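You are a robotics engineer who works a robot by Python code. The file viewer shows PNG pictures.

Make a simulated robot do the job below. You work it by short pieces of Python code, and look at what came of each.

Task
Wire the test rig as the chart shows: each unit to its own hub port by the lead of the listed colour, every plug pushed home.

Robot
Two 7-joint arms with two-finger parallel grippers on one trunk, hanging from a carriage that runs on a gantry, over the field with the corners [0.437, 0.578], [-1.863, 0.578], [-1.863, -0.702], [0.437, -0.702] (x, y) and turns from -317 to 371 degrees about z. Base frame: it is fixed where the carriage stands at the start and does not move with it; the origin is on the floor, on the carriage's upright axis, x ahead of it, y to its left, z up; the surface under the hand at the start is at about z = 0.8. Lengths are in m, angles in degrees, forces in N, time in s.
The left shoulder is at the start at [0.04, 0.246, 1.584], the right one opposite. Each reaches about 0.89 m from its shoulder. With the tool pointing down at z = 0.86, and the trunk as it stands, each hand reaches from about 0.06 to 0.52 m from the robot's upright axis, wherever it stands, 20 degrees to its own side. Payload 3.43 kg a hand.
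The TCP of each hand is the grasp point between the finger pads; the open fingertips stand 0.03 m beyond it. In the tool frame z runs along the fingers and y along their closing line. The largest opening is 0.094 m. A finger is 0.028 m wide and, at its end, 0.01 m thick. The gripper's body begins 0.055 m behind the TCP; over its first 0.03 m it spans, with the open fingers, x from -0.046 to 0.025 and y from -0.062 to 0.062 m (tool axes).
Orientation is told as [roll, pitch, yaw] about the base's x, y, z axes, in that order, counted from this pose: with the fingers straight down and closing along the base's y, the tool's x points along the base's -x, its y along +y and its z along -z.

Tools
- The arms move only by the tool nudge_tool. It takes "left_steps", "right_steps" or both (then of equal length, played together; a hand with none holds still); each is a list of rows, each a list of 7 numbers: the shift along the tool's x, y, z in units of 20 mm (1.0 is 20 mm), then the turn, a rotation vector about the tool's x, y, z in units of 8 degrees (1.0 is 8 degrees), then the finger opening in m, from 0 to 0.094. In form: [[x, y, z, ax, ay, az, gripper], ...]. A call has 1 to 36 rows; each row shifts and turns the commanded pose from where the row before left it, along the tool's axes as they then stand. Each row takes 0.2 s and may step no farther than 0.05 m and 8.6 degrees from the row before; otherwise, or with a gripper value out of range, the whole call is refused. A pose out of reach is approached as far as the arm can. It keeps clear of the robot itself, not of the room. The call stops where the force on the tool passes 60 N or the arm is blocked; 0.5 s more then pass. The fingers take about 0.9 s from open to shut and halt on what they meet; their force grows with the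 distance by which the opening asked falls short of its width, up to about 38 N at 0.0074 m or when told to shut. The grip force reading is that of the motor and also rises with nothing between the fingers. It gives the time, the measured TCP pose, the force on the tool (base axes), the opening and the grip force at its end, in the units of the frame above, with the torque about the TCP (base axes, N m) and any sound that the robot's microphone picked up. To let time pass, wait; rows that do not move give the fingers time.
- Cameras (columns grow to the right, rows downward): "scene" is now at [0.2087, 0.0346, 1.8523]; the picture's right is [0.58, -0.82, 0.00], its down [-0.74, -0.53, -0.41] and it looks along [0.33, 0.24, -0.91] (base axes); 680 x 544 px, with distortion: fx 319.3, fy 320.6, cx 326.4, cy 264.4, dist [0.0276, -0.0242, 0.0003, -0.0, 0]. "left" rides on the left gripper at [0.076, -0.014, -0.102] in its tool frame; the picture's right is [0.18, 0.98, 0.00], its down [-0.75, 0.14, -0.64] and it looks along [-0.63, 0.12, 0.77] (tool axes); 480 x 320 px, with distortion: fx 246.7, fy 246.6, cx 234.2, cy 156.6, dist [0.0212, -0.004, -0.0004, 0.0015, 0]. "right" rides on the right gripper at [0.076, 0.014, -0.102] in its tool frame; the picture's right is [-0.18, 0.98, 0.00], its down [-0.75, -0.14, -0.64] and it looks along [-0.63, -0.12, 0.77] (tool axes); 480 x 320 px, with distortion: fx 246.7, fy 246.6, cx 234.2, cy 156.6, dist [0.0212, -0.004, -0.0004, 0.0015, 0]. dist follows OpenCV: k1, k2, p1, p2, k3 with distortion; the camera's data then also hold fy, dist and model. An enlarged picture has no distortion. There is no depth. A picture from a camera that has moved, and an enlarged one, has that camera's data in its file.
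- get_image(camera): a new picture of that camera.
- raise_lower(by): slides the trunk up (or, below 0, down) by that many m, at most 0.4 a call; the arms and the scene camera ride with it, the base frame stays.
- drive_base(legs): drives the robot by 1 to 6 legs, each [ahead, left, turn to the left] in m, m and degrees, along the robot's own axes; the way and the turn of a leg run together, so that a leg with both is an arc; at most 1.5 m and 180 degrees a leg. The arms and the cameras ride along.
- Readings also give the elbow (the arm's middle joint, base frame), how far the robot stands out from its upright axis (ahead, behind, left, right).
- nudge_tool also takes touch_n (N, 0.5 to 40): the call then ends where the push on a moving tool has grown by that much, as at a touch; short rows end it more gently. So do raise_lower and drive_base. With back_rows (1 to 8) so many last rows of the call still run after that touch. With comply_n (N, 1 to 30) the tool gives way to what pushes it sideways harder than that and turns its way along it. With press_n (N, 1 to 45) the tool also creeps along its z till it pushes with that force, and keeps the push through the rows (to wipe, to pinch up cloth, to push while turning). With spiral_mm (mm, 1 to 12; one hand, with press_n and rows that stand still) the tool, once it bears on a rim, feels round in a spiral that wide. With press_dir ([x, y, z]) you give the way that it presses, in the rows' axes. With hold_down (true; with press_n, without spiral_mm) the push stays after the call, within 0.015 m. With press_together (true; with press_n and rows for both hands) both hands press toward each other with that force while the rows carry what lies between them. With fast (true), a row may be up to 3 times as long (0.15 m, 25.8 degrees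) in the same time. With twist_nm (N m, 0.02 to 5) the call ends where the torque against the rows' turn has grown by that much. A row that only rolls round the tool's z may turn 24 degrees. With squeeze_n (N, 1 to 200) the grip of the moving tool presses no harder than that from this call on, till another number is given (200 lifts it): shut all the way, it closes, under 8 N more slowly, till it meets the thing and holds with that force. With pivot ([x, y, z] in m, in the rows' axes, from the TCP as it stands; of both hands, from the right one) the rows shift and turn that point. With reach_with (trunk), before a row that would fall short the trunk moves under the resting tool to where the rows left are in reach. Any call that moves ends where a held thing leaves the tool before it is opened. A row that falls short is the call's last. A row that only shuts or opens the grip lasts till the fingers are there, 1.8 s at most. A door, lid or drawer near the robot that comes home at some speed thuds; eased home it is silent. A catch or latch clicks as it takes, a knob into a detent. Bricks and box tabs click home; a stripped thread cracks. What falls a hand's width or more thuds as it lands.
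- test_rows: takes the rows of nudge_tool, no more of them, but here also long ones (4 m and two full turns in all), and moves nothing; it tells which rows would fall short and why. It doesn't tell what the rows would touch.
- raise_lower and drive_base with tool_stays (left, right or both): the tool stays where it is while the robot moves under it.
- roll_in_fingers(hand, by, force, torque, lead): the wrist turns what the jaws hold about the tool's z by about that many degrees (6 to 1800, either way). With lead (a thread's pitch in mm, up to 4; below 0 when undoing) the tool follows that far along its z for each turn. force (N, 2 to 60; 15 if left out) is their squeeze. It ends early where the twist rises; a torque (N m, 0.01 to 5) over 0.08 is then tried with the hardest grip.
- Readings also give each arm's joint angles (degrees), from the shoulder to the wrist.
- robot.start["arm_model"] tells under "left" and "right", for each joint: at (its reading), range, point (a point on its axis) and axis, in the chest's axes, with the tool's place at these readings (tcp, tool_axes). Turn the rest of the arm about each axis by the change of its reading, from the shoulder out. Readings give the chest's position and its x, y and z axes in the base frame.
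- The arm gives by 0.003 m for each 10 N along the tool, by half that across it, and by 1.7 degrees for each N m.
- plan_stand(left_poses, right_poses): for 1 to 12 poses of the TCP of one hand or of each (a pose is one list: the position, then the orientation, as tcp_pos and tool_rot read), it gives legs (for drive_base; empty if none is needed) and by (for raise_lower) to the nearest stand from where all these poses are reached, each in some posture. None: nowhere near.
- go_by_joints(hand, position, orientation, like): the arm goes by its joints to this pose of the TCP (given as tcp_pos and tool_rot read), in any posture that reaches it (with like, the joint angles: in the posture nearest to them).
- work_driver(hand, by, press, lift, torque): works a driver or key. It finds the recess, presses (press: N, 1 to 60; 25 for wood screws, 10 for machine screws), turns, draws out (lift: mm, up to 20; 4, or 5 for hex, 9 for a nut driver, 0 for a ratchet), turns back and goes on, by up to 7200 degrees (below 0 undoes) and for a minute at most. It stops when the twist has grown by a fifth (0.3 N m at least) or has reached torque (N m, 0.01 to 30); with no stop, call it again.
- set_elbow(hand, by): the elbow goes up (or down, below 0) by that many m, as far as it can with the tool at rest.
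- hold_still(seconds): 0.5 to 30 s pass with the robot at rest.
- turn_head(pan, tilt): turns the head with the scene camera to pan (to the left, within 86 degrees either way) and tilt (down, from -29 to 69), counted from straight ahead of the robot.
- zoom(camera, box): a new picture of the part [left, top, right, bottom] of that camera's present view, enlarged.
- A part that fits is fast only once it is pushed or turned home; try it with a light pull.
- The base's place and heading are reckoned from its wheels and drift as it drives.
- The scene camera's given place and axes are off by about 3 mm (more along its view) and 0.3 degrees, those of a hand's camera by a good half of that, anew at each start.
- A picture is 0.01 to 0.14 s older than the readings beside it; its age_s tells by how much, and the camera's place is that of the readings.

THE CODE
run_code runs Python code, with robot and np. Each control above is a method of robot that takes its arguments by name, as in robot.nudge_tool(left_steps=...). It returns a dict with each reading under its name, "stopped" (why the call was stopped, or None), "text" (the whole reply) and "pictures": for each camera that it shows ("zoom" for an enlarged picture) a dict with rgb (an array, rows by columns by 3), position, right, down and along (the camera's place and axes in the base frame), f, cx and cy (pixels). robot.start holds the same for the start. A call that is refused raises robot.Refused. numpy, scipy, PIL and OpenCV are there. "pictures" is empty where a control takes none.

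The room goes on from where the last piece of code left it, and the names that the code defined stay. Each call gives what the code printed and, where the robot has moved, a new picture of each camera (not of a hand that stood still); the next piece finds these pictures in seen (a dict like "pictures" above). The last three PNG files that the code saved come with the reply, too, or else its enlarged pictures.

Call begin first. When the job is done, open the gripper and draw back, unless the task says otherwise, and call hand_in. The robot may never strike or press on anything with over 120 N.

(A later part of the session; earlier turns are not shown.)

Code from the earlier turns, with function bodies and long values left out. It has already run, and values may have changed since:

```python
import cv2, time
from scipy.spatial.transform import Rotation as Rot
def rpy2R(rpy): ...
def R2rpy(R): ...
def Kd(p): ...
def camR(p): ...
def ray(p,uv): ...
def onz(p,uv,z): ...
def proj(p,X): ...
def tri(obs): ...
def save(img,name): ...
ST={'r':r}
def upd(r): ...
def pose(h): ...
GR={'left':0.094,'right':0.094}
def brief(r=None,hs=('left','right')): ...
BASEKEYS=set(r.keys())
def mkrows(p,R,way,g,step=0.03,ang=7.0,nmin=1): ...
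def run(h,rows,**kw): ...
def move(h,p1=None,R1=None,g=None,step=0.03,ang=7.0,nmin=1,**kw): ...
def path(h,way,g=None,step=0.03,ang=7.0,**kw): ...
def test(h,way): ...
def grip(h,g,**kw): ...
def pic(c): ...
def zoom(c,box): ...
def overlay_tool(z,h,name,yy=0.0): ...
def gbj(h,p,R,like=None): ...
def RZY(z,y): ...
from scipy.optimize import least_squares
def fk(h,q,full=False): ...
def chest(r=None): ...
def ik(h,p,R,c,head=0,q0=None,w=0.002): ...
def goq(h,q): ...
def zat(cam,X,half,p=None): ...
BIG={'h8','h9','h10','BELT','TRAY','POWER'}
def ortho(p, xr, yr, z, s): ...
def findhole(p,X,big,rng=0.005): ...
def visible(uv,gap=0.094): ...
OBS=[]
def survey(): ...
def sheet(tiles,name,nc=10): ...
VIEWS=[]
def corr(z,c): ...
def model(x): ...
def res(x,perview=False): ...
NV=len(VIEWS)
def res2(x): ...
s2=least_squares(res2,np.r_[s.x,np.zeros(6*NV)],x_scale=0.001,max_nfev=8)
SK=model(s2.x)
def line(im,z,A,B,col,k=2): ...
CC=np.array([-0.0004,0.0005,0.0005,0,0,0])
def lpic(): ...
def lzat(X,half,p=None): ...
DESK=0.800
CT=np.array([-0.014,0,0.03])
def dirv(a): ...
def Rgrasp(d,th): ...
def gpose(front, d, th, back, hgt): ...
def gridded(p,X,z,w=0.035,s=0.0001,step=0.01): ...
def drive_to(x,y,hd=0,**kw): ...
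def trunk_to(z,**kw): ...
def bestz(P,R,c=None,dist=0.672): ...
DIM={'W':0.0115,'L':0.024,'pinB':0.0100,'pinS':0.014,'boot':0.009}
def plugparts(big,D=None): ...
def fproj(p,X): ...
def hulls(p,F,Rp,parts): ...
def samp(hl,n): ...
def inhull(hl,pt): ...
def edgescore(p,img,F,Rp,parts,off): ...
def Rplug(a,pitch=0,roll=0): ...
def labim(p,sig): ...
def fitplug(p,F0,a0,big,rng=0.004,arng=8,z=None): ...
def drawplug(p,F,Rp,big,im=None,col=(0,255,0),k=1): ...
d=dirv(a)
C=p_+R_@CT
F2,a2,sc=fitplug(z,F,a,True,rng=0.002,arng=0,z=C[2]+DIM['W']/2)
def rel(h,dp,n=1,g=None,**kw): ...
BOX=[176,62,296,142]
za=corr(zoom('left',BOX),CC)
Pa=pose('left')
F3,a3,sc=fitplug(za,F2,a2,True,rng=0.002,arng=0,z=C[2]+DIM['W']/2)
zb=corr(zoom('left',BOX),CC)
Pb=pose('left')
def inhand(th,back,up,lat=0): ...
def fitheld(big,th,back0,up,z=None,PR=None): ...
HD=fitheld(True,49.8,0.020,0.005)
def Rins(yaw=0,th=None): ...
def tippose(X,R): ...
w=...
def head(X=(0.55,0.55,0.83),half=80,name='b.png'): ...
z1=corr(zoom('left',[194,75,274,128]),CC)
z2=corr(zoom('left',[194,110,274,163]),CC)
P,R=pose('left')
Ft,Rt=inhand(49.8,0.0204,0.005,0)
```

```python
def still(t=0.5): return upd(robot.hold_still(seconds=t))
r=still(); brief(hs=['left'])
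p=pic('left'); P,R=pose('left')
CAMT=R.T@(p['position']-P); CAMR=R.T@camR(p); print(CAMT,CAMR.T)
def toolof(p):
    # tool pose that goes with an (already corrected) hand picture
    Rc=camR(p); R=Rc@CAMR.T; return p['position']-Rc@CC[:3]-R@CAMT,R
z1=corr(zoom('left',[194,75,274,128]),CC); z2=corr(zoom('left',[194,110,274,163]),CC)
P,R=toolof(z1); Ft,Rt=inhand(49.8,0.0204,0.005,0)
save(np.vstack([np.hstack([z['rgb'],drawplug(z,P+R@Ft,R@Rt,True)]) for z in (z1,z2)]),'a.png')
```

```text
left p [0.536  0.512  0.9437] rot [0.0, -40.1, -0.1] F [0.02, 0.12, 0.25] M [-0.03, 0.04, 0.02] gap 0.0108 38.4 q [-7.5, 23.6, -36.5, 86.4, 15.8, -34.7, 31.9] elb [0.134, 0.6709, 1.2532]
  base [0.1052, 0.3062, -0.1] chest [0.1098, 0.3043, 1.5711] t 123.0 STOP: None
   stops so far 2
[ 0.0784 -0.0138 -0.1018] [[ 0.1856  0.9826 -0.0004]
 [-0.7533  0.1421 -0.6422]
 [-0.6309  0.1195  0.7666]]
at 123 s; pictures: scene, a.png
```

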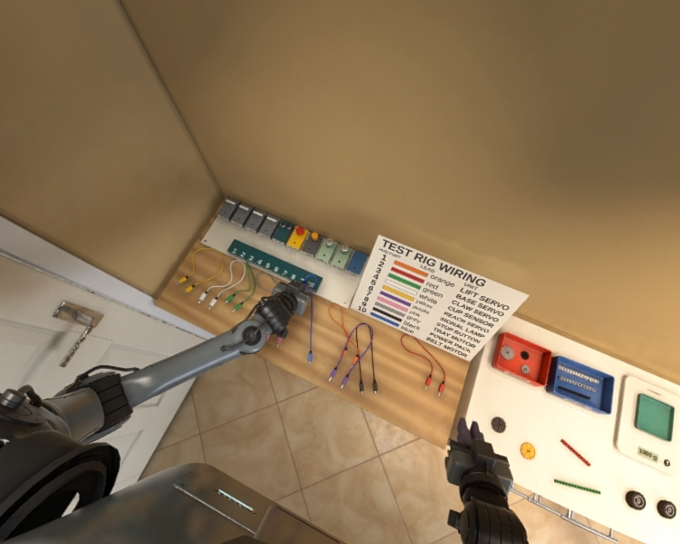

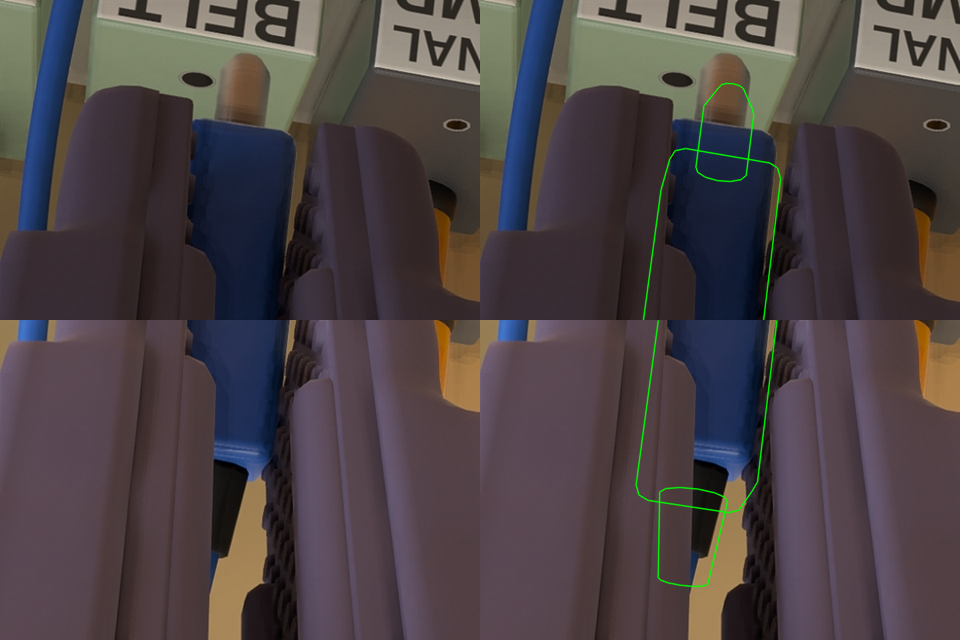

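```python
E=s2.x[15:].reshape(-1,6); TT=[];RR=[]
for v,(P,R) in enumerate(VIEWS):
    o=[o for o in OBS if o['view']==v][0]
    t=R.T@(o['z']['position']-P); Rr=R.T@camR(o['z']); TT.append(t); RR.append(Rr)
    print(v,t*1000,Rot.from_matrix(CAMR.T@Rr).as_rotvec()*1000, 'err(tool)',R.T@E[v,:3]*1000, R.T@E[v,3:]*1000)
print(np.mean(TT,0)*1000,np.std(TT,0)*1000)
for nm,z,PR in (('a',za,Pa),('b',zb,Pb),('g',None,None)):
    if z is not None: print(nm,PR[1].T@(z['position']-camR(z)@CC[:3]-PR[0])*1000)
for i in range(3):
    r=still(); p=pic('left'); P,R=pose('left'); print(P,p['position'],R.T@(p['position']-P)*1000)
```

```text
0 [  76.2581  -12.8328 -103.2671] [ 0.0344 -0.2699 -0.1894] err(tool) [ 0.2497  0.4009 -1.5788] [-0.5497 -1.6619 -0.0982]
1 [  77.8751  -14.511  -100.2748] [0.5434 0.9926 0.8213] err(tool) [ 0.674  -0.3382  0.6018] [-0.9021  1.4515 -1.2192]
2 [  77.1753  -14.4115 -101.275 ] [ 0.4535 -0.89    0.1854] err(tool) [ 0.114  -0.3099  0.4102] [ 0.1769 -0.7286 -0.687 ]
3 [  77.8783  -13.7781 -102.0403] [-0.6799 -1.168   2.2492] err(tool) [ 0.7574 -0.3124  0.0087] [-0.52    1.3321  0.6212]
4 [  77.3711  -13.8608 -101.7383] [-0.7493 -0.6834  1.0653] err(tool) [-0.3762  0.3658 -0.9281] [ 0.5271 -1.4876  0.253 ]
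5 [  76.0574  -13.1673 -101.8692] [-0.5016 -2.0867  0.6999] err(tool) [-0.6273  0.452   0.2011] [ 0.6895  0.0362 -0.7044]
6 [  77.464   -14.336  -101.5475] [ 0.0818 -0.4102  1.4392] err(tool) [0.5513 0.2065 0.8897] [1.4492 2.3562 0.4847]
7 [  76.0828  -13.5097 -100.2081] [-0.0409 -1.7125  0.7126] err(tool) [ 0.5099 -0.5877  0.1198] [-0.8843  1.2225  0.0059]
8 [  75.2388  -13.5842 -101.3795] [ 0.2486 -2.5424  0.2865] err(tool) [-0.8003 -0.1561  0.3656] [-0.5123 -0.4588 -0.3585]
9 [  79.2219  -14.7275 -101.1386] [-0.8366 -1.9625  1.1627] err(tool) [ 0.1931  0.0655 -0.6377] [-1.6944  1.255   0.1265]
10 [  76.4193  -15.3095 -102.3577] [-0.1688 -0.4885  0.8343] err(tool) [-0.7237 -0.0276 -0.0996] [-0.6974 -1.1788  0.2037]
11 [  76.1204  -12.9537 -100.5365] [-1.3132 -2.036  -1.272 ] err(tool) [-0.5346  0.5412  0.5837] [ 0.8273 -2.1017  0.1061]
12 [  78.0807  -13.9783 -102.1437] [-1.895  -0.4203  0.9382] err(tool) [ 0.2596 -0.2578 -0.5318] [ 0.4572  0.6511 -0.136 ]
13 [  76.9191  -13.9758 -100.691 ] [-0.6754  0.5395  1.492 ] err(tool) [-0.1091 -0.4167  0.5882] [-0.3198 -0.1716 -0.3222]
[  77.0116  -13.924  -101.462 ] [1.0185 0.673  0.8319]
a [  75.335   -13.8179 -101.7863]
b [  75.3022  -14.0054 -101.6689]
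[0.5359 0.5119 0.9437] [0.4108 0.4973 0.9716] [  77.7206  -14.6    -101.9212]
[0.536  0.5119 0.9437] [0.4108 0.4973 0.9716] [  77.7971  -14.6    -101.9856]
[0.536  0.5119 0.9437] [0.4109 0.4973 0.9716] [  77.7206  -14.6    -101.9212]
at 124 s; pictures: scene
```

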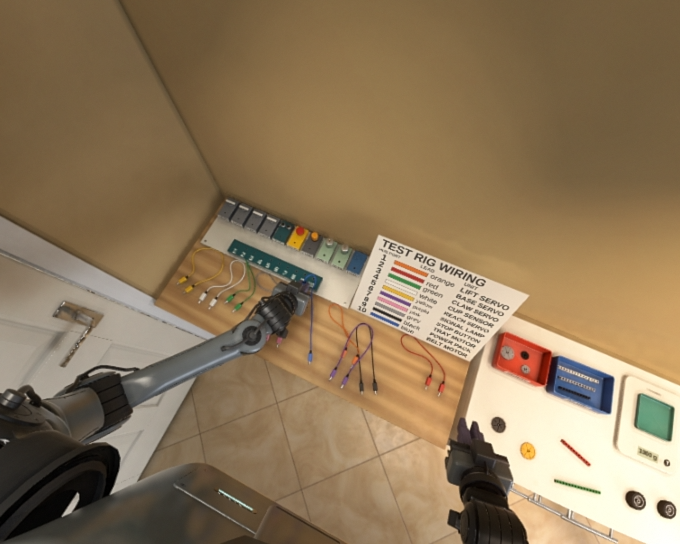

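```python
CAMT=np.mean(TT,0); CAMR=Rot.from_matrix(RR).mean().as_matrix()
def fix(z,PR=None,c=None):
    P,R=PR or pose('left'); c=CC if c is None else c; o=dict(z)
    Rc=R@CAMR; o['position']=P+R@CAMT+Rc@c[:3]; Rc=Rc@Rot.from_rotvec(c[3:6]).as_matrix()
    o['right'],o['down'],o['along']=Rc.T; o['PR']=(P,R); return o
def res3(x,pv):
    M=model(x); out=[]
    for o in OBS:
        z=fix(o['z'],VIEWS[o['view']],x[9:15]); X=M[o['n']]
        if pv:
            e=x[15+6*o['view']:21+6*o['view']]; P,R=VIEWS[o['view']]
            X=P+Rot.from_rotvec(e[3:]).apply(X-P)+e[:3]
        d=np.linalg.norm(X-z['position'])
        out.append((proj(z,X)-o['uv'])/z['f']*d*1000/(0.06 if pv else 0.5))
    out=np.r_[np.concatenate(out),x[9:12]/0.002,x[12:15]/0.003]
    if pv: e=x[15:].reshape(-1,6); out=np.r_[out,(e[:,:3]/0.0004).ravel(),(e[:,3:]/0.0015).ravel()]
    return out
s3=least_squares(res3,s2.x[:15],args=(False,),x_scale=0.001); print(np.round(s3.x*1000,2))
rr=s3.fun[:2*len(OBS)].reshape(-1,2)*0.5
for v in range(len(VIEWS)):
    m=[i for i,o in enumerate(OBS) if o['view']==v]; print(v,len(m),rr[m].mean(0),rr[m].std(0))
s4=least_squares(res3,np.r_[s3.x,np.zeros(6*NV)],args=(True,),x_scale=0.001,max_nfev=6); print(np.round(s4.x[:15]*1000,2))
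```

```text
[610.41 797.35   0.05  32.08 833.84 701.25 905.17  56.04 834.17   0.66   1.85   1.18   2.13  -2.46   1.15]
0 9 [0.322  0.5113] [0.1261 0.1481]
1 14 [-0.3016 -0.2492] [0.1791 0.1552]
2 10 [-0.2745 -0.1899] [0.31   0.1058]
3 8 [0.2468 1.0085] [0.2559 0.1082]
4 6 [ 0.1382 -1.5573] [0.1397 0.1134]
5 10 [0.0819 0.5398] [0.1594 0.1152]
6 9 [-0.376  0.749] [0.1405 0.2075]
7 8 [ 0.2988 -0.1348] [0.2335 0.1562]
8 6 [-0.0554 -0.68  ] [0.1914 0.2558]
9 6 [-0.1742 -1.0884] [0.1799 0.1525]
10 6 [-0.624   0.3461] [0.2659 0.2033]
11 7 [0.2979 0.2328] [0.1316 0.272 ]
12 7 [ 0.424  -0.3428] [0.099 0.275]
13 3 [0.6   0.104] [0.1677 0.0893]
[610.31 797.04   0.04  32.02 833.95 701.26 905.17  56.03 834.01   0.92   1.35   1.18   0.55  -3.    -0.15]
at 124 s; pictures: none, as the robot has not moved
```

```python
SK=model(s4.x)
z=zoom('left',[184,72,284,139]); P,R=pose('left'); gap=ST['r']['left_finger_gap']
im=cv2.resize(z['rgb'],None,fx=2,fy=2,interpolation=cv2.INTER_CUBIC)
for zz,col in ((fix(z,c=np.zeros(6)),(255,0,0)),(fix(z,c=s4.x[9:15]),(0,255,0))):
    for sg in (-1,1):
        q=[P+R@np.array(v) for v in [(0.014,sg*gap/2,0.0),(0.014,sg*gap/2,0.03),(0.014,sg*(gap/2+0.01),0.03),(0.014,sg*(gap/2+0.01),0.0),(-0.014,sg*gap/2,0.03),(-0.014,sg*gap/2,0.0)]]
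        for i,j in ((0,1),(1,2),(2,3),(1,4),(4,5)): line(im,zz,q[i],q[j],col)
save(im,'a.png')
```

```text
at 124 s; pictures: a.png
```

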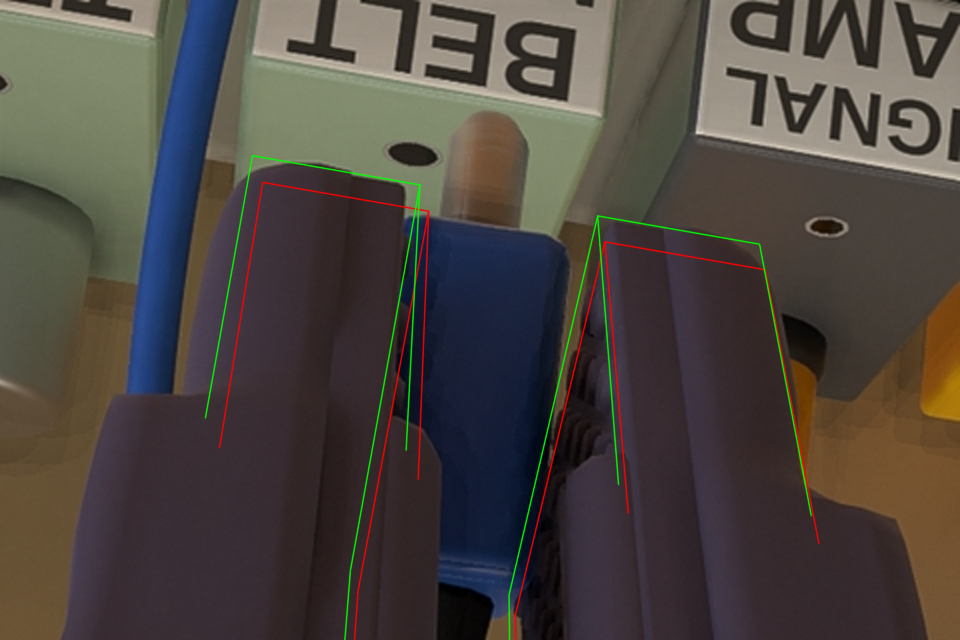

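```python
CC=s4.x[9:15].copy()
def lpic(): return fix(pic('left'))
def lzoom(box): return fix(zoom('left',box))
def lzat(X,half,p=None): return fix(zat('left',X,half,p or lpic()))
def fitheld(big,th,back0,up):
    z=lzoom([194,62,274,115]); P,R=z['PR']
    p=dict(z); p['_R']=camR(p); parts=plugparts(big); mm=p['f']/150.
    img=labim(p,0.15*mm)
    def sc(b,l):
        Ft,Rt=inhand(th,b,up,l); hs=hulls(p,P+R@Ft,R@Rt,parts)
        pt,nn=samp(hs[1],60); m=~inhull(hs[0],pt); A,N=pt[m],nn[m]
        pt,nn=samp(hs[0],200); ax=fproj(p,np.array([P+R@Ft,P+R@(Ft+Rt[:,0]*0.01)])); ax=ax[1]-ax[0]; ax/=np.linalg.norm(ax)
        cen=hs[0].mean(0); nn=nn*np.sign(((pt-cen)*nn).sum(1))[:,None]
        m=(nn@ax>0.8)|((nn[:,0]>0.5)&(pt[:,1]<hs[0][:,1].min()+7*mm)); A=np.vstack([A,pt[m]]);N=np.vstack([N,nn[m]])
        q=np.vstack([A+N*0.3*mm,A-N*0.3*mm]).astype(np.float32)
        v=cv2.remap(img,q[None,:,0],q[None,:,1],cv2.INTER_LINEAR)[0]
        return float(np.mean(np.tanh(np.linalg.norm(v[:len(A)]-v[len(A):],axis=1)/35)))
    best=max((sc(b,l),b,l) for b in back0+np.arange(-0.003,0.00301,0.0003) for l in np.arange(-0.0012,0.00121,0.0003))
    best=max((sc(b,l),b,l) for b in best[1]+np.arange(-0.0002,0.000201,0.0001) for l in best[2]+np.arange(-0.0002,0.000201,0.0001))
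    Ft,Rt=inhand(th,best[1],up,best[2])
    H=dict(Ft=Ft,Rt=Rt,big=big,th=th,up=up,back=best[1],lat=best[2],sc=best[0],tip=Ft+Rt[:,0]*(DIM['pinB'] if big else DIM['pinS']),im=drawplug(z,P+R@Ft,R@Rt,big),raw=z['rgb'])
    print('held: back %.1f lat %.1f score %.2f'%(H['back']*1e3,H['lat']*1e3,H['sc'])); return H
HD=fitheld(True,49.8,0.0204,0.005); save(HD['im'],'a.png')
OFF=np.zeros(3); USED=set()
def vis2(uv):
    u,v=uv
    if u<10 or u>470 or v<8 or v>168+(u-65)*0.1: return False
    poly=np.array([(202,84),(222,84),(270,92),(284,122),(298,195),(170,185),(188,108)],np.float32)
    return cv2.pointPolygonTest(poly,(float(u),float(v)),False)<0
def locate(target,rng=0.008,nmax=7):
    global OFF
    p=lpic(); obs=[]; tiles=[]
    cand=[n for n in sorted(SK,key=lambda n:np.linalg.norm(SK[n]-SK[target])) if n not in USED and (SK[n]+OFF-p['position'])@p['along']>0.04 and vis2(proj(p,SK[n]+OFF))][:nmax]
    for n in cand:
        X=SK[n]+OFF; z=lzat(X,40,p); Xn,sc,im=findhole(z,X,n in BIG,rng)
        im=cv2.resize(im,(120,120),interpolation=cv2.INTER_AREA); cv2.putText(im,'%s %d'%(n,sc),(1,10),0,0.35,(255,255,0)); tiles.append(im)
        if sc>14: obs.append((n,z,proj(z,Xn)))
    def f(o,ob):
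        return np.r_[np.concatenate([(proj(z,SK[n]+o)-uv)/z['f']*np.linalg.norm(SK[n]-z['position'])/0.0001 for n,z,uv in ob]),(o[2]-OFFZ)/0.001]
    while obs:
        s=least_squares(f,OFF,args=(obs,),x_scale=0.001,loss='soft_l1'); e=np.linalg.norm(f(s.x,obs)[:-1].reshape(-1,2),axis=1)*0.1
        if e.max()<0.45 or len(obs)<=2: break
        obs.pop(int(e.argmax()))
    if not obs: print('no holes'); return None,tiles
    OFF=s.x; X=SK[target]+OFF
    for n,z,uv in obs:
        if n==target:
            v=ray(z,uv); X=z['position']+v*((X-z['position'])@v)
    print('located by',[(o[0],round(float(a),2)) for o,a in zip(obs,e)],'OFF',OFF*1000)
    return X,tiles
OFFZ=0.0
def tipnow():
    P,R=pose('left'); return P+R@HD['tip']
r=path('left',[tippose(SK['BELT']+[-0.02,0,0.05],Rins()),tippose(SK['BELT']+[0,0,0.014],Rins())],step=0.015); r=still(); brief(hs=['left'])
X,T=locate('BELT'); print(X,tipnow())
sheet(T,'c.png',7); z=head()
```

```text
held: back 21.6 lat -0.2 score 0.83
left p [0.6765 0.5121 0.8936] rot [0.0, -40.1, 0.0] F [-0.4, -0.27, 0.13] M [0.02, 0.02, 0.01] gap 0.0108 38.0 q [17.4, 9.5, -33.5, 45.3, 5.4, -21.2, 32.6] elb [0.2766, 0.589, 1.256]
  base [0.1052, 0.3062, -0.1] chest [0.1098, 0.3043, 1.5711] t 127.9 STOP: None
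   stops so far 2
located by [('BELT', 0.02), ('TRAY', 0.07), ('SIGNAL', 0.01), ('POWER', 0.09), ('STOP', 0.04), ('CUP', 0.09)] OFF [0.5312 0.0055 0.5113]
[0.7023 0.513  0.8345] [0.7015 0.5119 0.8486]
at 128 s; pictures: scene, left, a.png, c.png, b.png
```

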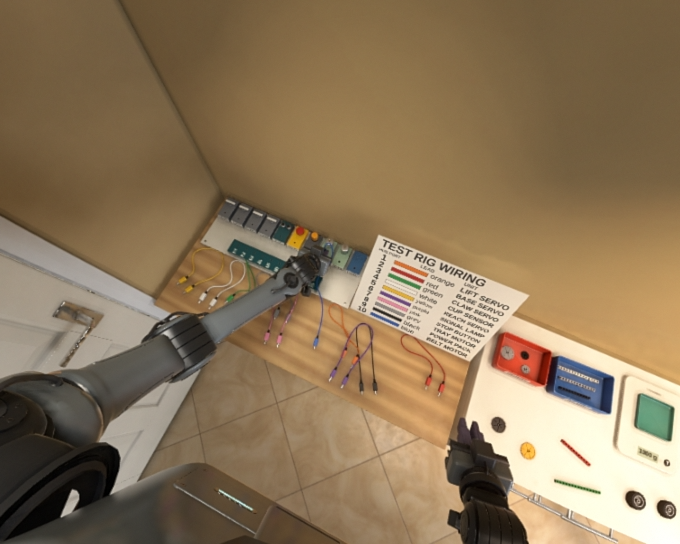

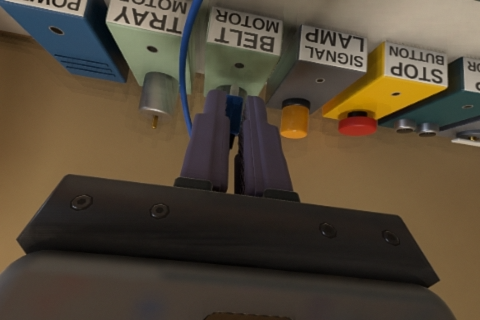

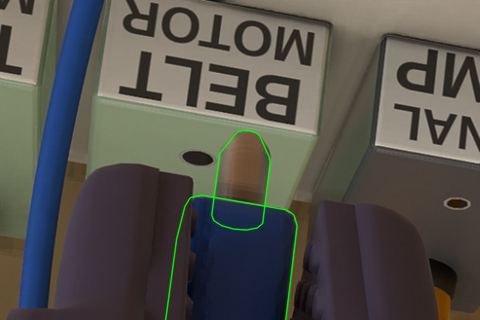

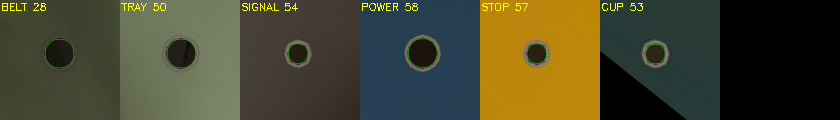

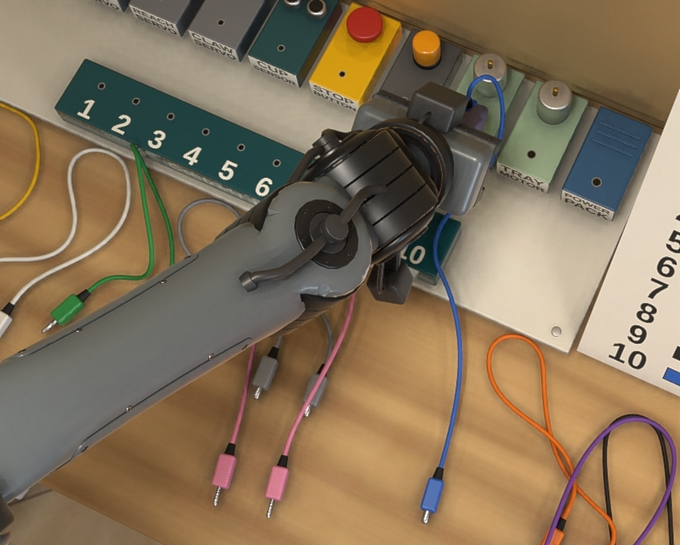

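```python
def align(target,hgt,it=3,tol=0.00035):
    for i in range(it):
        X,T=locate(target,rng=0.004 if i else 0.006)
        e=X+[0,0,hgt]-tipnow(); print('  err mm',e*1000)
        if np.linalg.norm(e[:2])<tol and abs(e[2])<0.001: break
        rel('left',e,n=max(1,int(np.linalg.norm(e)/0.005)+1)); still()
    return X
X=align('BELT',0.004)
ims=[lzoom([194,50,274,103])['rgb']]
r=rel('left',[0,0,-0.0135],n=9,touch_n=5); r=still(); brief(hs=['left']); print('tip-X',(tipnow()-X)*1000)
ims.append(lzoom([194,50,274,103])['rgb']); save(np.hstack(ims),'a.png')
```

```text
located by [('BELT', 0.05), ('TRAY', 0.06), ('SIGNAL', 0.08), ('POWER', 0.11), ('STOP', 0.04), ('CUP', 0.12)] OFF [0.4979 0.0621 0.5076]
  err mm [  0.7612   1.1946 -10.04  ]
located by [('BELT', 0.03), ('TRAY', 0.07), ('SIGNAL', 0.01), ('POWER', 0.07), ('STOP', 0.0), ('CUP', 0.06)] OFF [-0.5033 -0.7907  0.6638]
  err mm [ 0.5517  0.3275 -0.1001]
located by [('BELT', 0.02), ('TRAY', 0.08), ('SIGNAL', 0.04), ('POWER', 0.1), ('STOP', 0.04), ('CUP', 0.11)] OFF [-0.5    -0.8004  0.6931]
  err mm [ 0.6646  0.1933 -0.0565]
STOPPED stopped in row 6 (left hand): the force on the tool changed by as much as was asked; the commanded pose now lies on the row's line, as far along as the tool got
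left p [0.6766 0.5136 0.8761] rot [0.1, -40.1, -0.1] F [-2.24, -1.09, 0.15] M [-0.05, 0.11, -0.05] gap 0.0108 38.3 q [20.3, 7.2, -33.7, 36.8, 5.6, -16.3, 32.6] elb [0.2942, 0.5743, 1.2605]
  base [0.1052, 0.3062, -0.1] chest [0.1096, 0.3043, 1.5711] t 133.2 STOP: None
   stops so far 2
tip-X [ 0.3353  1.2513 -3.6437]
at 133 s; pictures: scene, left, a.png
```

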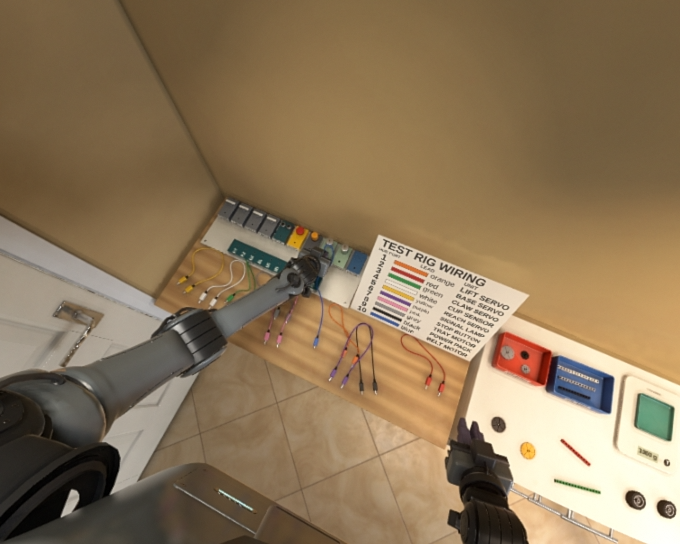

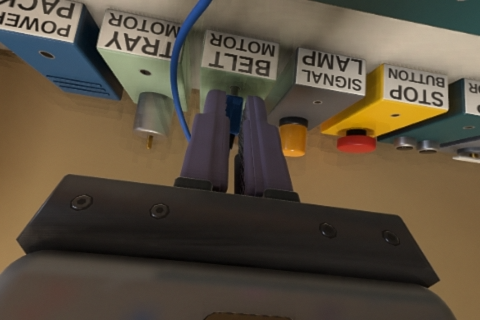

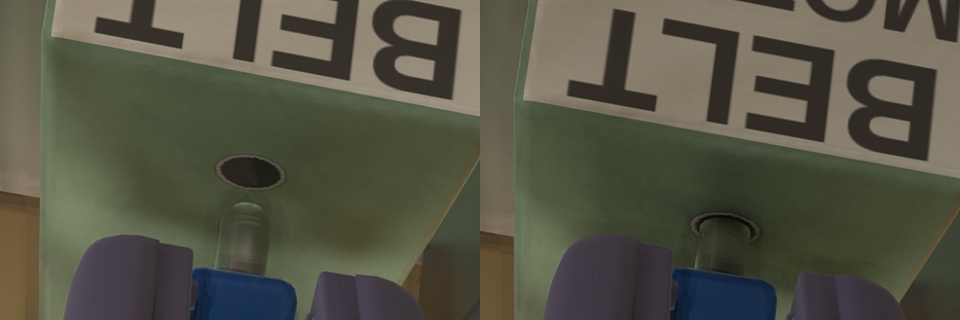

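```python
def force(): return np.array(ST['r'].get('left_mean force',ST['r']['left_wrist_force']))
def push(X,fmax=14,nmax=14,dz=0.001,pin=None):
    for i in range(nmax):
        f=force(); lat=np.clip(f[:2]*0.00012,-0.0004,0.0004)*(np.abs(f[:2])>0.8)
        r=rel('left',[lat[0],lat[1],-dz]); txt=[k for k in r if k not in BASEKEYS and 'joints allow' not in k and k!='stops so far']
        ex=[(k,r[k]) for k in txt]
        r=still(); ex+=[(k,r[k]) for k in r if k not in BASEKEYS and 'joints allow' not in k and k!='stops so far']
        f=force(); print('  tip-X',np.round((tipnow()-X)*1000,1),'F',f,'gap',r['left_finger_gap'],ex)
        if f[2]>fmax or np.linalg.norm(f[:2])>10: break
push(X)
save(lzoom([194,50,274,103])['rgb'],'a.png')
```

```text
tip-X [ 0.3  1.3 -3.8] F [-3.42 -0.9   3.39] gap 0.0108 []
  tip-X [ 0.3  1.3 -3.9] F [-4.09 -0.43  4.13] gap 0.0108 []
  tip-X [ 0.   0.5 -5.2] F [-3.54 -0.11  5.51] gap 0.0108 []
  tip-X [ 0.6 -0.3 -4.9] F [-4.15  0.49  6.72] gap 0.0108 []
  tip-X [ 0.6 -0.3 -5. ] F [-4.54 -0.8   7.7 ] gap 0.0108 []
  tip-X [ 1.3  0.8 -6. ] F [-3.25 -0.68  8.19] gap 0.0108 []
  tip-X [ 1.4  0.9 -6.1] F [-3.98 -0.2   9.66] gap 0.0108 []
  tip-X [-0.2  0.4 -8.2] F [-1.83 -0.21  8.1 ] gap 0.0108 []
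  tip-X [-0.2  0.4 -8.7] F [-1.65  0.4   7.7 ] gap 0.0108 []
  tip-X [-0.1  0.9 -9.4] F [-1.1  -1.19  7.8 ] gap 0.0108 [('heard', 'snap')]
  tip-X [  0.6   1.4 -10. ] F [-1.78 -1.19  8.91] gap 0.0108 []
  tip-X [  0.6   1.3 -10. ] F [-4.07 -1.01 12.2 ] gap 0.0108 []
  tip-X [  0.6   1.3 -10. ] F [-3.97 -1.02 12.33] gap 0.0108 []
  tip-X [  0.8   1.4 -10.1] F [-5.33 -0.67 18.23] gap 0.0108 []
at 146 s; pictures: scene, left, a.png
```

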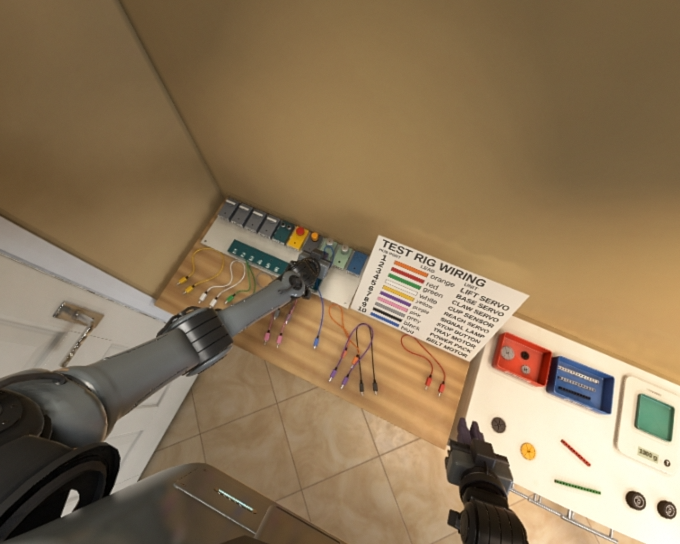

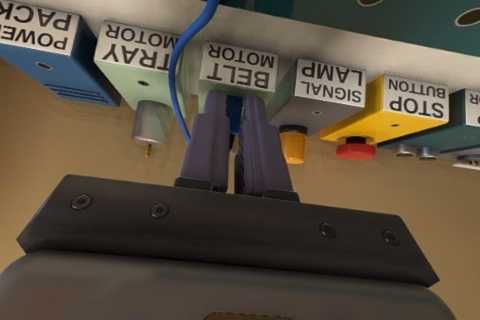

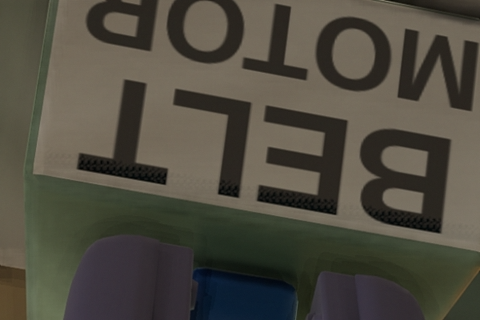

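```python
def unload():
    for i in range(3):
        f=force()
        if np.linalg.norm(f)<3: break
        rel('left',f*np.array([0.00012,0.00012,0.00022])); still()
    print('unloaded',force())
def release(g=0.021):
    unload(); grip('left',g); P,R=pose('left')
    r=path('left',[(P-R[:,2]*0.022,R),(P-R[:,2]*0.04+[0,0,0.02],R)],step=0.008); return still()
USED.add('BELT')
r=release(); brief(hs=['left'])
save(lzat(SK['BELT']+[0,0,0.01],50)['rgb'],'a.png')
r=move('left',[0.5,0.52,0.98],rpy2R([0,-10,0])); 
r=move('left',[0.47,0.46,0.93],rpy2R([0,10,0])); still()
z=head()
```

```text
unloaded [1.25 0.05 3.54]
left p [0.6475 0.5127 0.917 ] rot [-0.1, -40.5, 0.0] F [-0.2, 0.05, -0.25] M [-0.01, -0.01, -0.01] gap 0.0209 0.0 q [9.4, 13.8, -32.3, 61.3, 6.8, -27.8, 31.5] elb [0.2317, 0.6151, 1.2461]
  base [0.1052, 0.3062, -0.1] chest [0.1095, 0.3042, 1.572] t 151.7 STOP: None
   stops so far 2
at 155 s; pictures: scene, left, a.png, b.png
```

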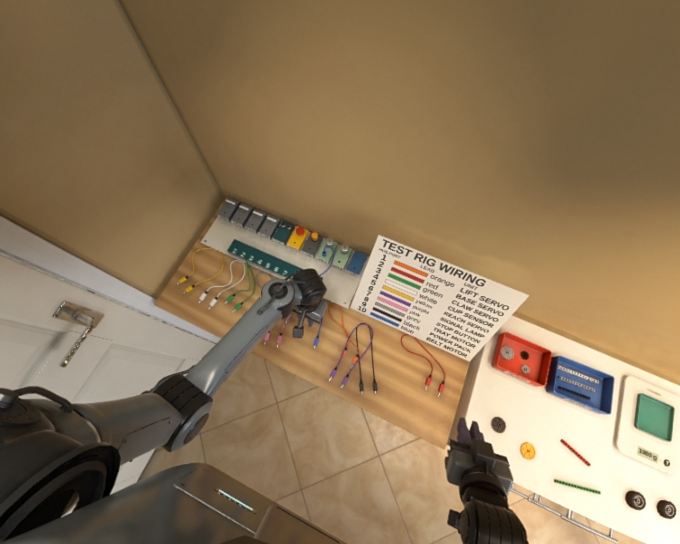

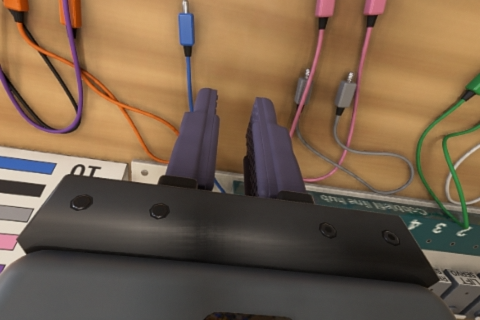

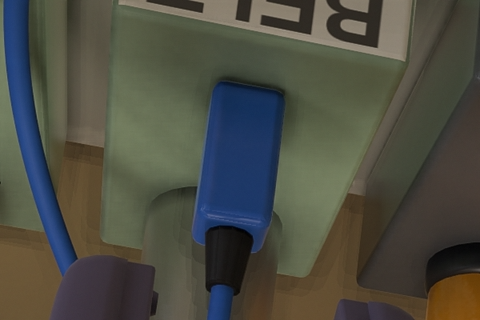

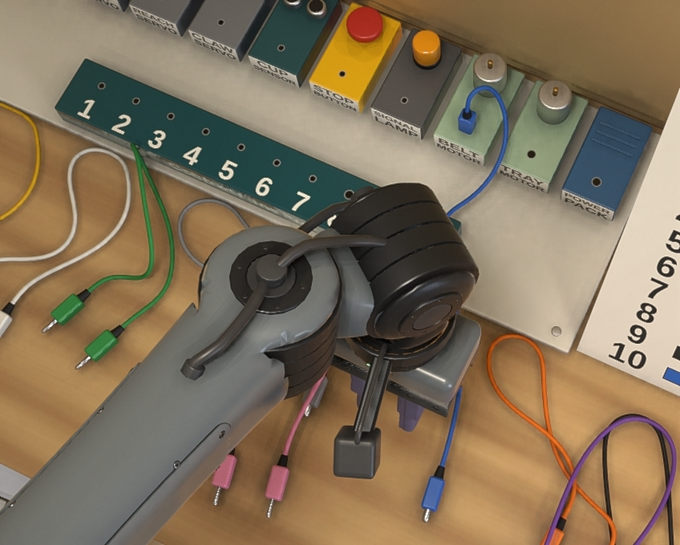

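```python
p=lpic(); tipg=onz(p,(185,1),0.806); boot=onz(p,(188,56),0.806); print(tipg,boot)
def guess(tip,boot,big):
    d=np.array(tip)[:2]-np.array(boot)[:2]; a=np.degrees(np.arctan2(d[1],d[0]))%360; d=dirv(a)
    return np.r_[np.array(boot)[:2],0.806]+d*0.033,a
F0,a0=guess(tipg,boot,True); print(F0,a0)
def approachway(P,R,d,up=0.04):
    return [(P+[0,0,up+0.012],Rgrasp(d,15)),(P+[0,0,up],R)]
def feas(P,R,d,c):
    sh=chest()[0]-np.array(c); 
    return test('left',approachway(P+sh,R,d,0.0))
for th in (50,45):
  for dist in (0.688,0.697):
    d=dirv(a0); P,R=gpose(F0,d,th,0.021,0); c=chest()[0].copy(); c[2]=bestz(P,R,c,dist)
    print(th,dist,c,ik('left',P,R,c)[0],feas(P,R,d,c)[:120])
```

```text
[0.4144 0.4138 0.806 ] [0.4548 0.4198 0.806 ]
[0.4222 0.415  0.806 ] 188.5142867588345
50 0.688 [0.1095 0.3041 1.46  ] [  24.  -11.    2.   34.    6. -107.   10.] every row is in reach
50 0.697 [0.1095 0.3041 1.4721] [  28.  -10.    3.   25.    4. -102.   11.] every row is in reach
45 0.688 [0.1095 0.3041 1.4848] [  23.  -11.    1.   34.    5. -100.   10.] every row is in reach
45 0.697 [0.1095 0.3041 1.4966] [ 27. -10.   2.  25.   4. -95.  11.] every row is in reach
at 155 s; pictures: scene
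```

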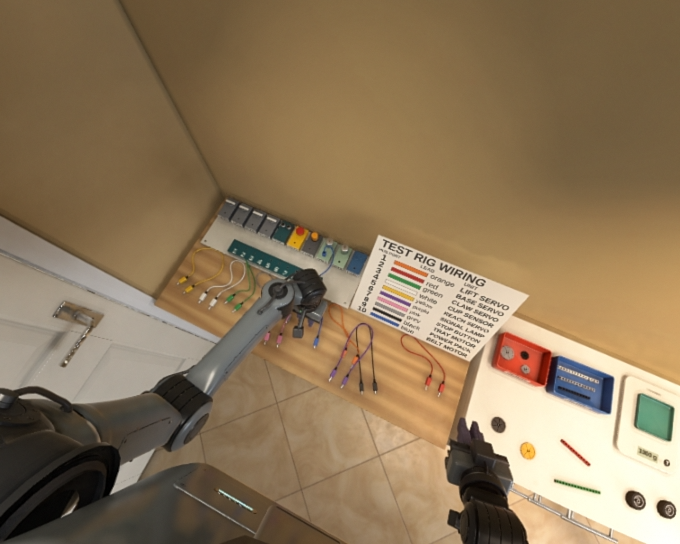

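```python
PK={}
def look(F0,a0,big,th=50,dist=0.692,g=0.026,up=0.04,rng=0.006,arng=12):
    d=dirv(a0); P,R=gpose(F0,d,th,0.021,0); zc=bestz(P,R,dist=dist)
    c=chest()[0].copy(); c[2]=zc; t=feas(P,R,d,c)
    if 'every row' not in t: print('NOT FEASIBLE',t,ik('left',P,R,c)); return False
    dz=zc+up-chest()[0][2]; p_,R_=pose('left')
    # get over the place first, at a safe height, then let the trunk do the rest
    if dz>0: trunk_to(zc+up); dz=0
    r=path('left',[(P+[0,0,up+0.03-dz],Rgrasp(d,10))]+approachway(P+[0,0,-dz],R,d,up),g=g,step=0.025)
    if dz<0: trunk_to(zc+up)
    still(); brief(hs=['left'])
    z=lzat(F0-d*0.01,52); F,a,sc=fitplug(z,F0,a0,big,rng=rng,arng=arng); print('fit',F,round(a,1),round(sc,2))
    PK.update(F=F,a=a,big=big,th=th,up=up,sc=sc); save(drawplug(z,F,Rplug(a),big),'a.png'); return True
def down(back=0.0207,g=None):
    F,a,big,th=PK['F'],PK['a'],PK['big'],PK['th']; d=dirv(a)
    P,R=gpose(F,d,th,back,0.0); p_,R_=pose('left')
    r=move('left',np.r_[P[:2],p_[2]],R,g=g); still(); h=(pose('left')[0]+R@CT)[2]-DESK
    r=upd(robot.raise_lower(by=-float(h-0.008)))
    r=upd(robot.raise_lower(by=-0.012,touch_n=2.5)); st=r['stopped']; r=still()
    p_,R_=pose('left'); C=p_+R_@CT; print('corner',C,'F',force(),'touch' if st else 'NO TOUCH')
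    z=lzat(F-d*0.01,56); F2,a2,sc=fitplug(z,F,a,big,rng=0.002,arng=0,z=C[2]+DIM['W']/2)
    b=(F2-C)@d; sd=(F2-C)@R_[:,1]; print('fit',F2,round(a2,1),round(sc,2),'back %.1f side %.1f'%(b*1e3,sd*1e3))
    PK.update(F2=F2,a2=a2,C=C,b=b,sd=sd,back=back,sc2=sc,im2=drawplug(z,F2,Rplug(a2),big)); save(PK['im2'],'b.png')
    return abs(C[2]-DESK)<0.0022 and abs(sd)<0.003 and abs(b-back)<0.004 and abs(a2-a)<5
def grab():
    global HD
    d=dirv(PK['a']); p_,R_=pose('left')
    e=d*(PK['b']-PK['back'])+R_[:,1]*PK['sd']+[0,0,0.0007]
    rel('left',e); still(); r=grip('left',0.0); r=still(); print('gap',r['left_finger_gap'],r['left_finger_force'],force())
    p_,R_=pose('left'); th=np.degrees(np.arccos(-R_[2,2]))
    r=upd(robot.raise_lower(by=0.04)); r=still(); print('gap',r['left_finger_gap'],force(),'th',th)
    HD=fitheld(PK['big'],th,PK['back'],0.0052); save(np.hstack([HD['im'],lzoom([174,60,294,140])['rgb']]),'c.png')
look(F0,a0,True)
```

```text
left p [0.454  0.4183 0.8705] rot [0.6, 50.1, 9.1] F [-0.36, 0.12, -0.16] M [0.0, -0.01, 0.01] gap 0.0257 0.2 q [25.9, -9.6, 9.2, 29.0, -19.7, -104.6, 32.0] elb [0.3242, 0.4966, 1.2212]
  base [0.1052, 0.3063, -0.1] chest [0.1084, 0.3054, 1.5054] t 159.1 STOP: None
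   stops so far 2
fit [0.4208 0.4146 0.8059] 187.3 2.63
at 159 s; pictures: scene, right, left, a.png
```

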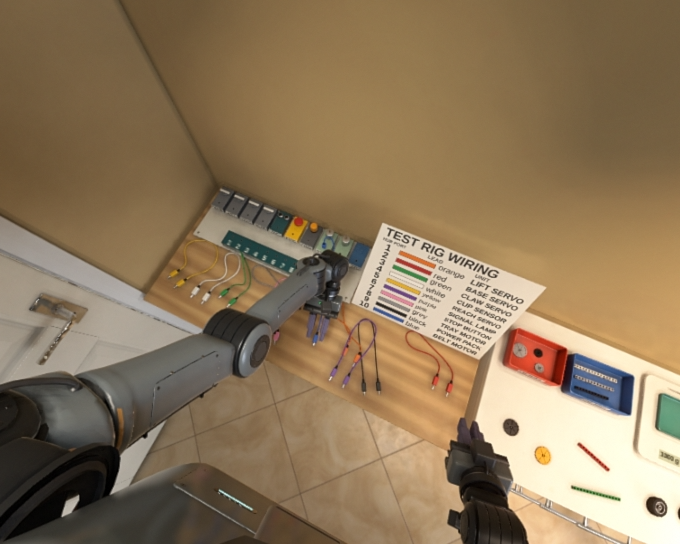

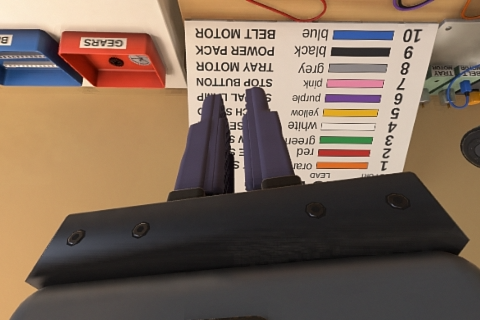

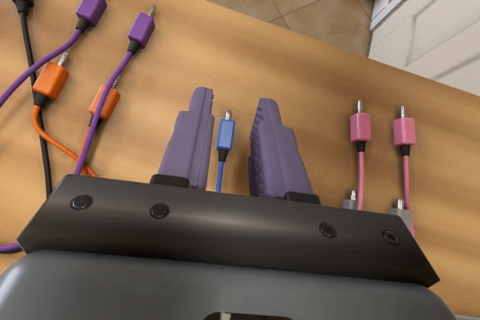

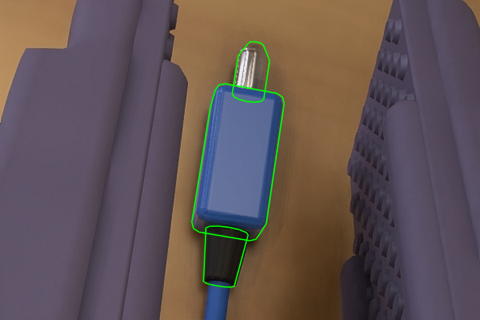

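```python
if down(): grab()
z=head()
```

```text
corner [0.4402 0.418  0.7994] F [0.3  0.48 0.22] touch
fit [0.4191 0.415  0.8053] 187.6 2.31 back 21.3 side -0.3
gap 0.0105 38.2 [-0.14  0.02  0.25]
gap 0.0105 [-0.37  0.35 -0.22] th 49.90007348512666
held: back 20.3 lat -0.2 score 0.84
at 167 s; pictures: scene, left, c.png, b.png
```

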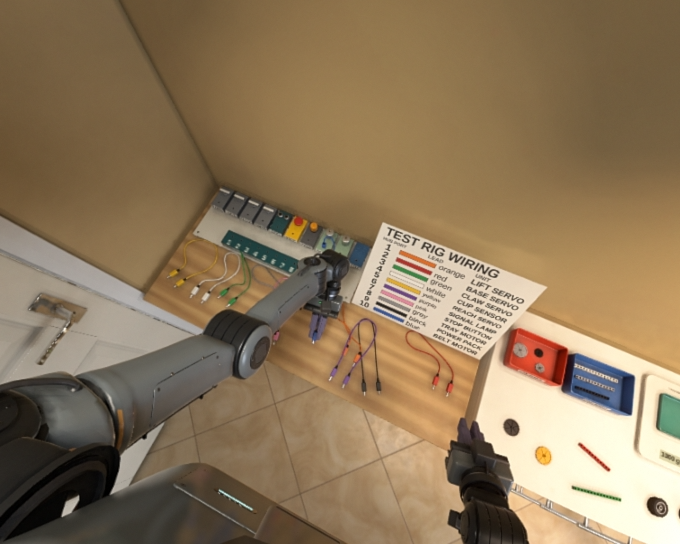

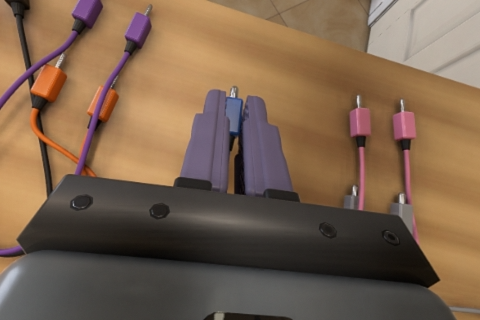

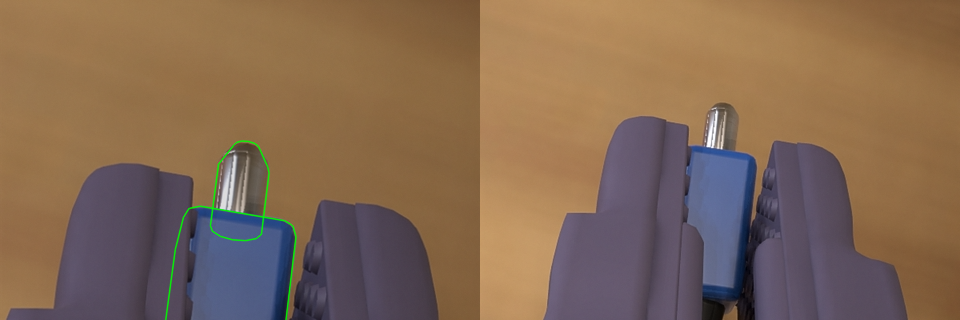

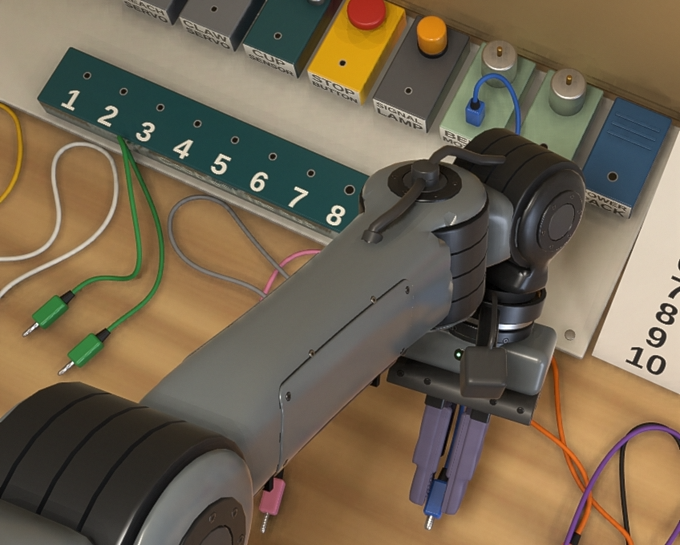

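```python
def upright(X,yaw=0,mid=None,step=0.02):
    # swing the held plug pin-down while the tip goes to X
    P,R=pose('left'); t0=tipnow(); R1=Rins(yaw); w=Rot.from_matrix(R.T@R1).as_rotvec(); way=[]
    for k in (0.25,0.5,0.75,1.0):
        Rk=R@Rot.from_rotvec(w*k).as_matrix(); t=t0+(np.array(X)-t0)*k; t[2]=t0[2]+(X[2]-t0[2])*min(1,k*1.6)
        way.append((t-Rk@HD['tip'],Rk))
    t=test('left',way)
    if 'every row' not in t: print(t); return False
    path('left',way,step=step,ang=6); still(); return True
upright(np.array([0.57,0.49,0.885]))
r=path('left',[tippose(SK['h10']+OFF+[0,0,0.016],Rins())],step=0.012); still(); brief(hs=['left'])
z=head()
```

```text
left p [0.5868 0.5081 0.896 ] rot [0.2, -40.0, 0.0] F [-0.11, -0.25, -0.09] M [-0.01, -0.04, 0.01] gap 0.0105 38.3 q [4.5, 28.4, -46.3, 83.8, 11.7, -39.8, 44.7] elb [0.1949, 0.6916, 1.1983]
  base [0.1052, 0.3062, -0.1] chest [0.1082, 0.3031, 1.5045] t 173.4 STOP: None
   stops so far 2
at 173 s; pictures: scene, left, b.png
```

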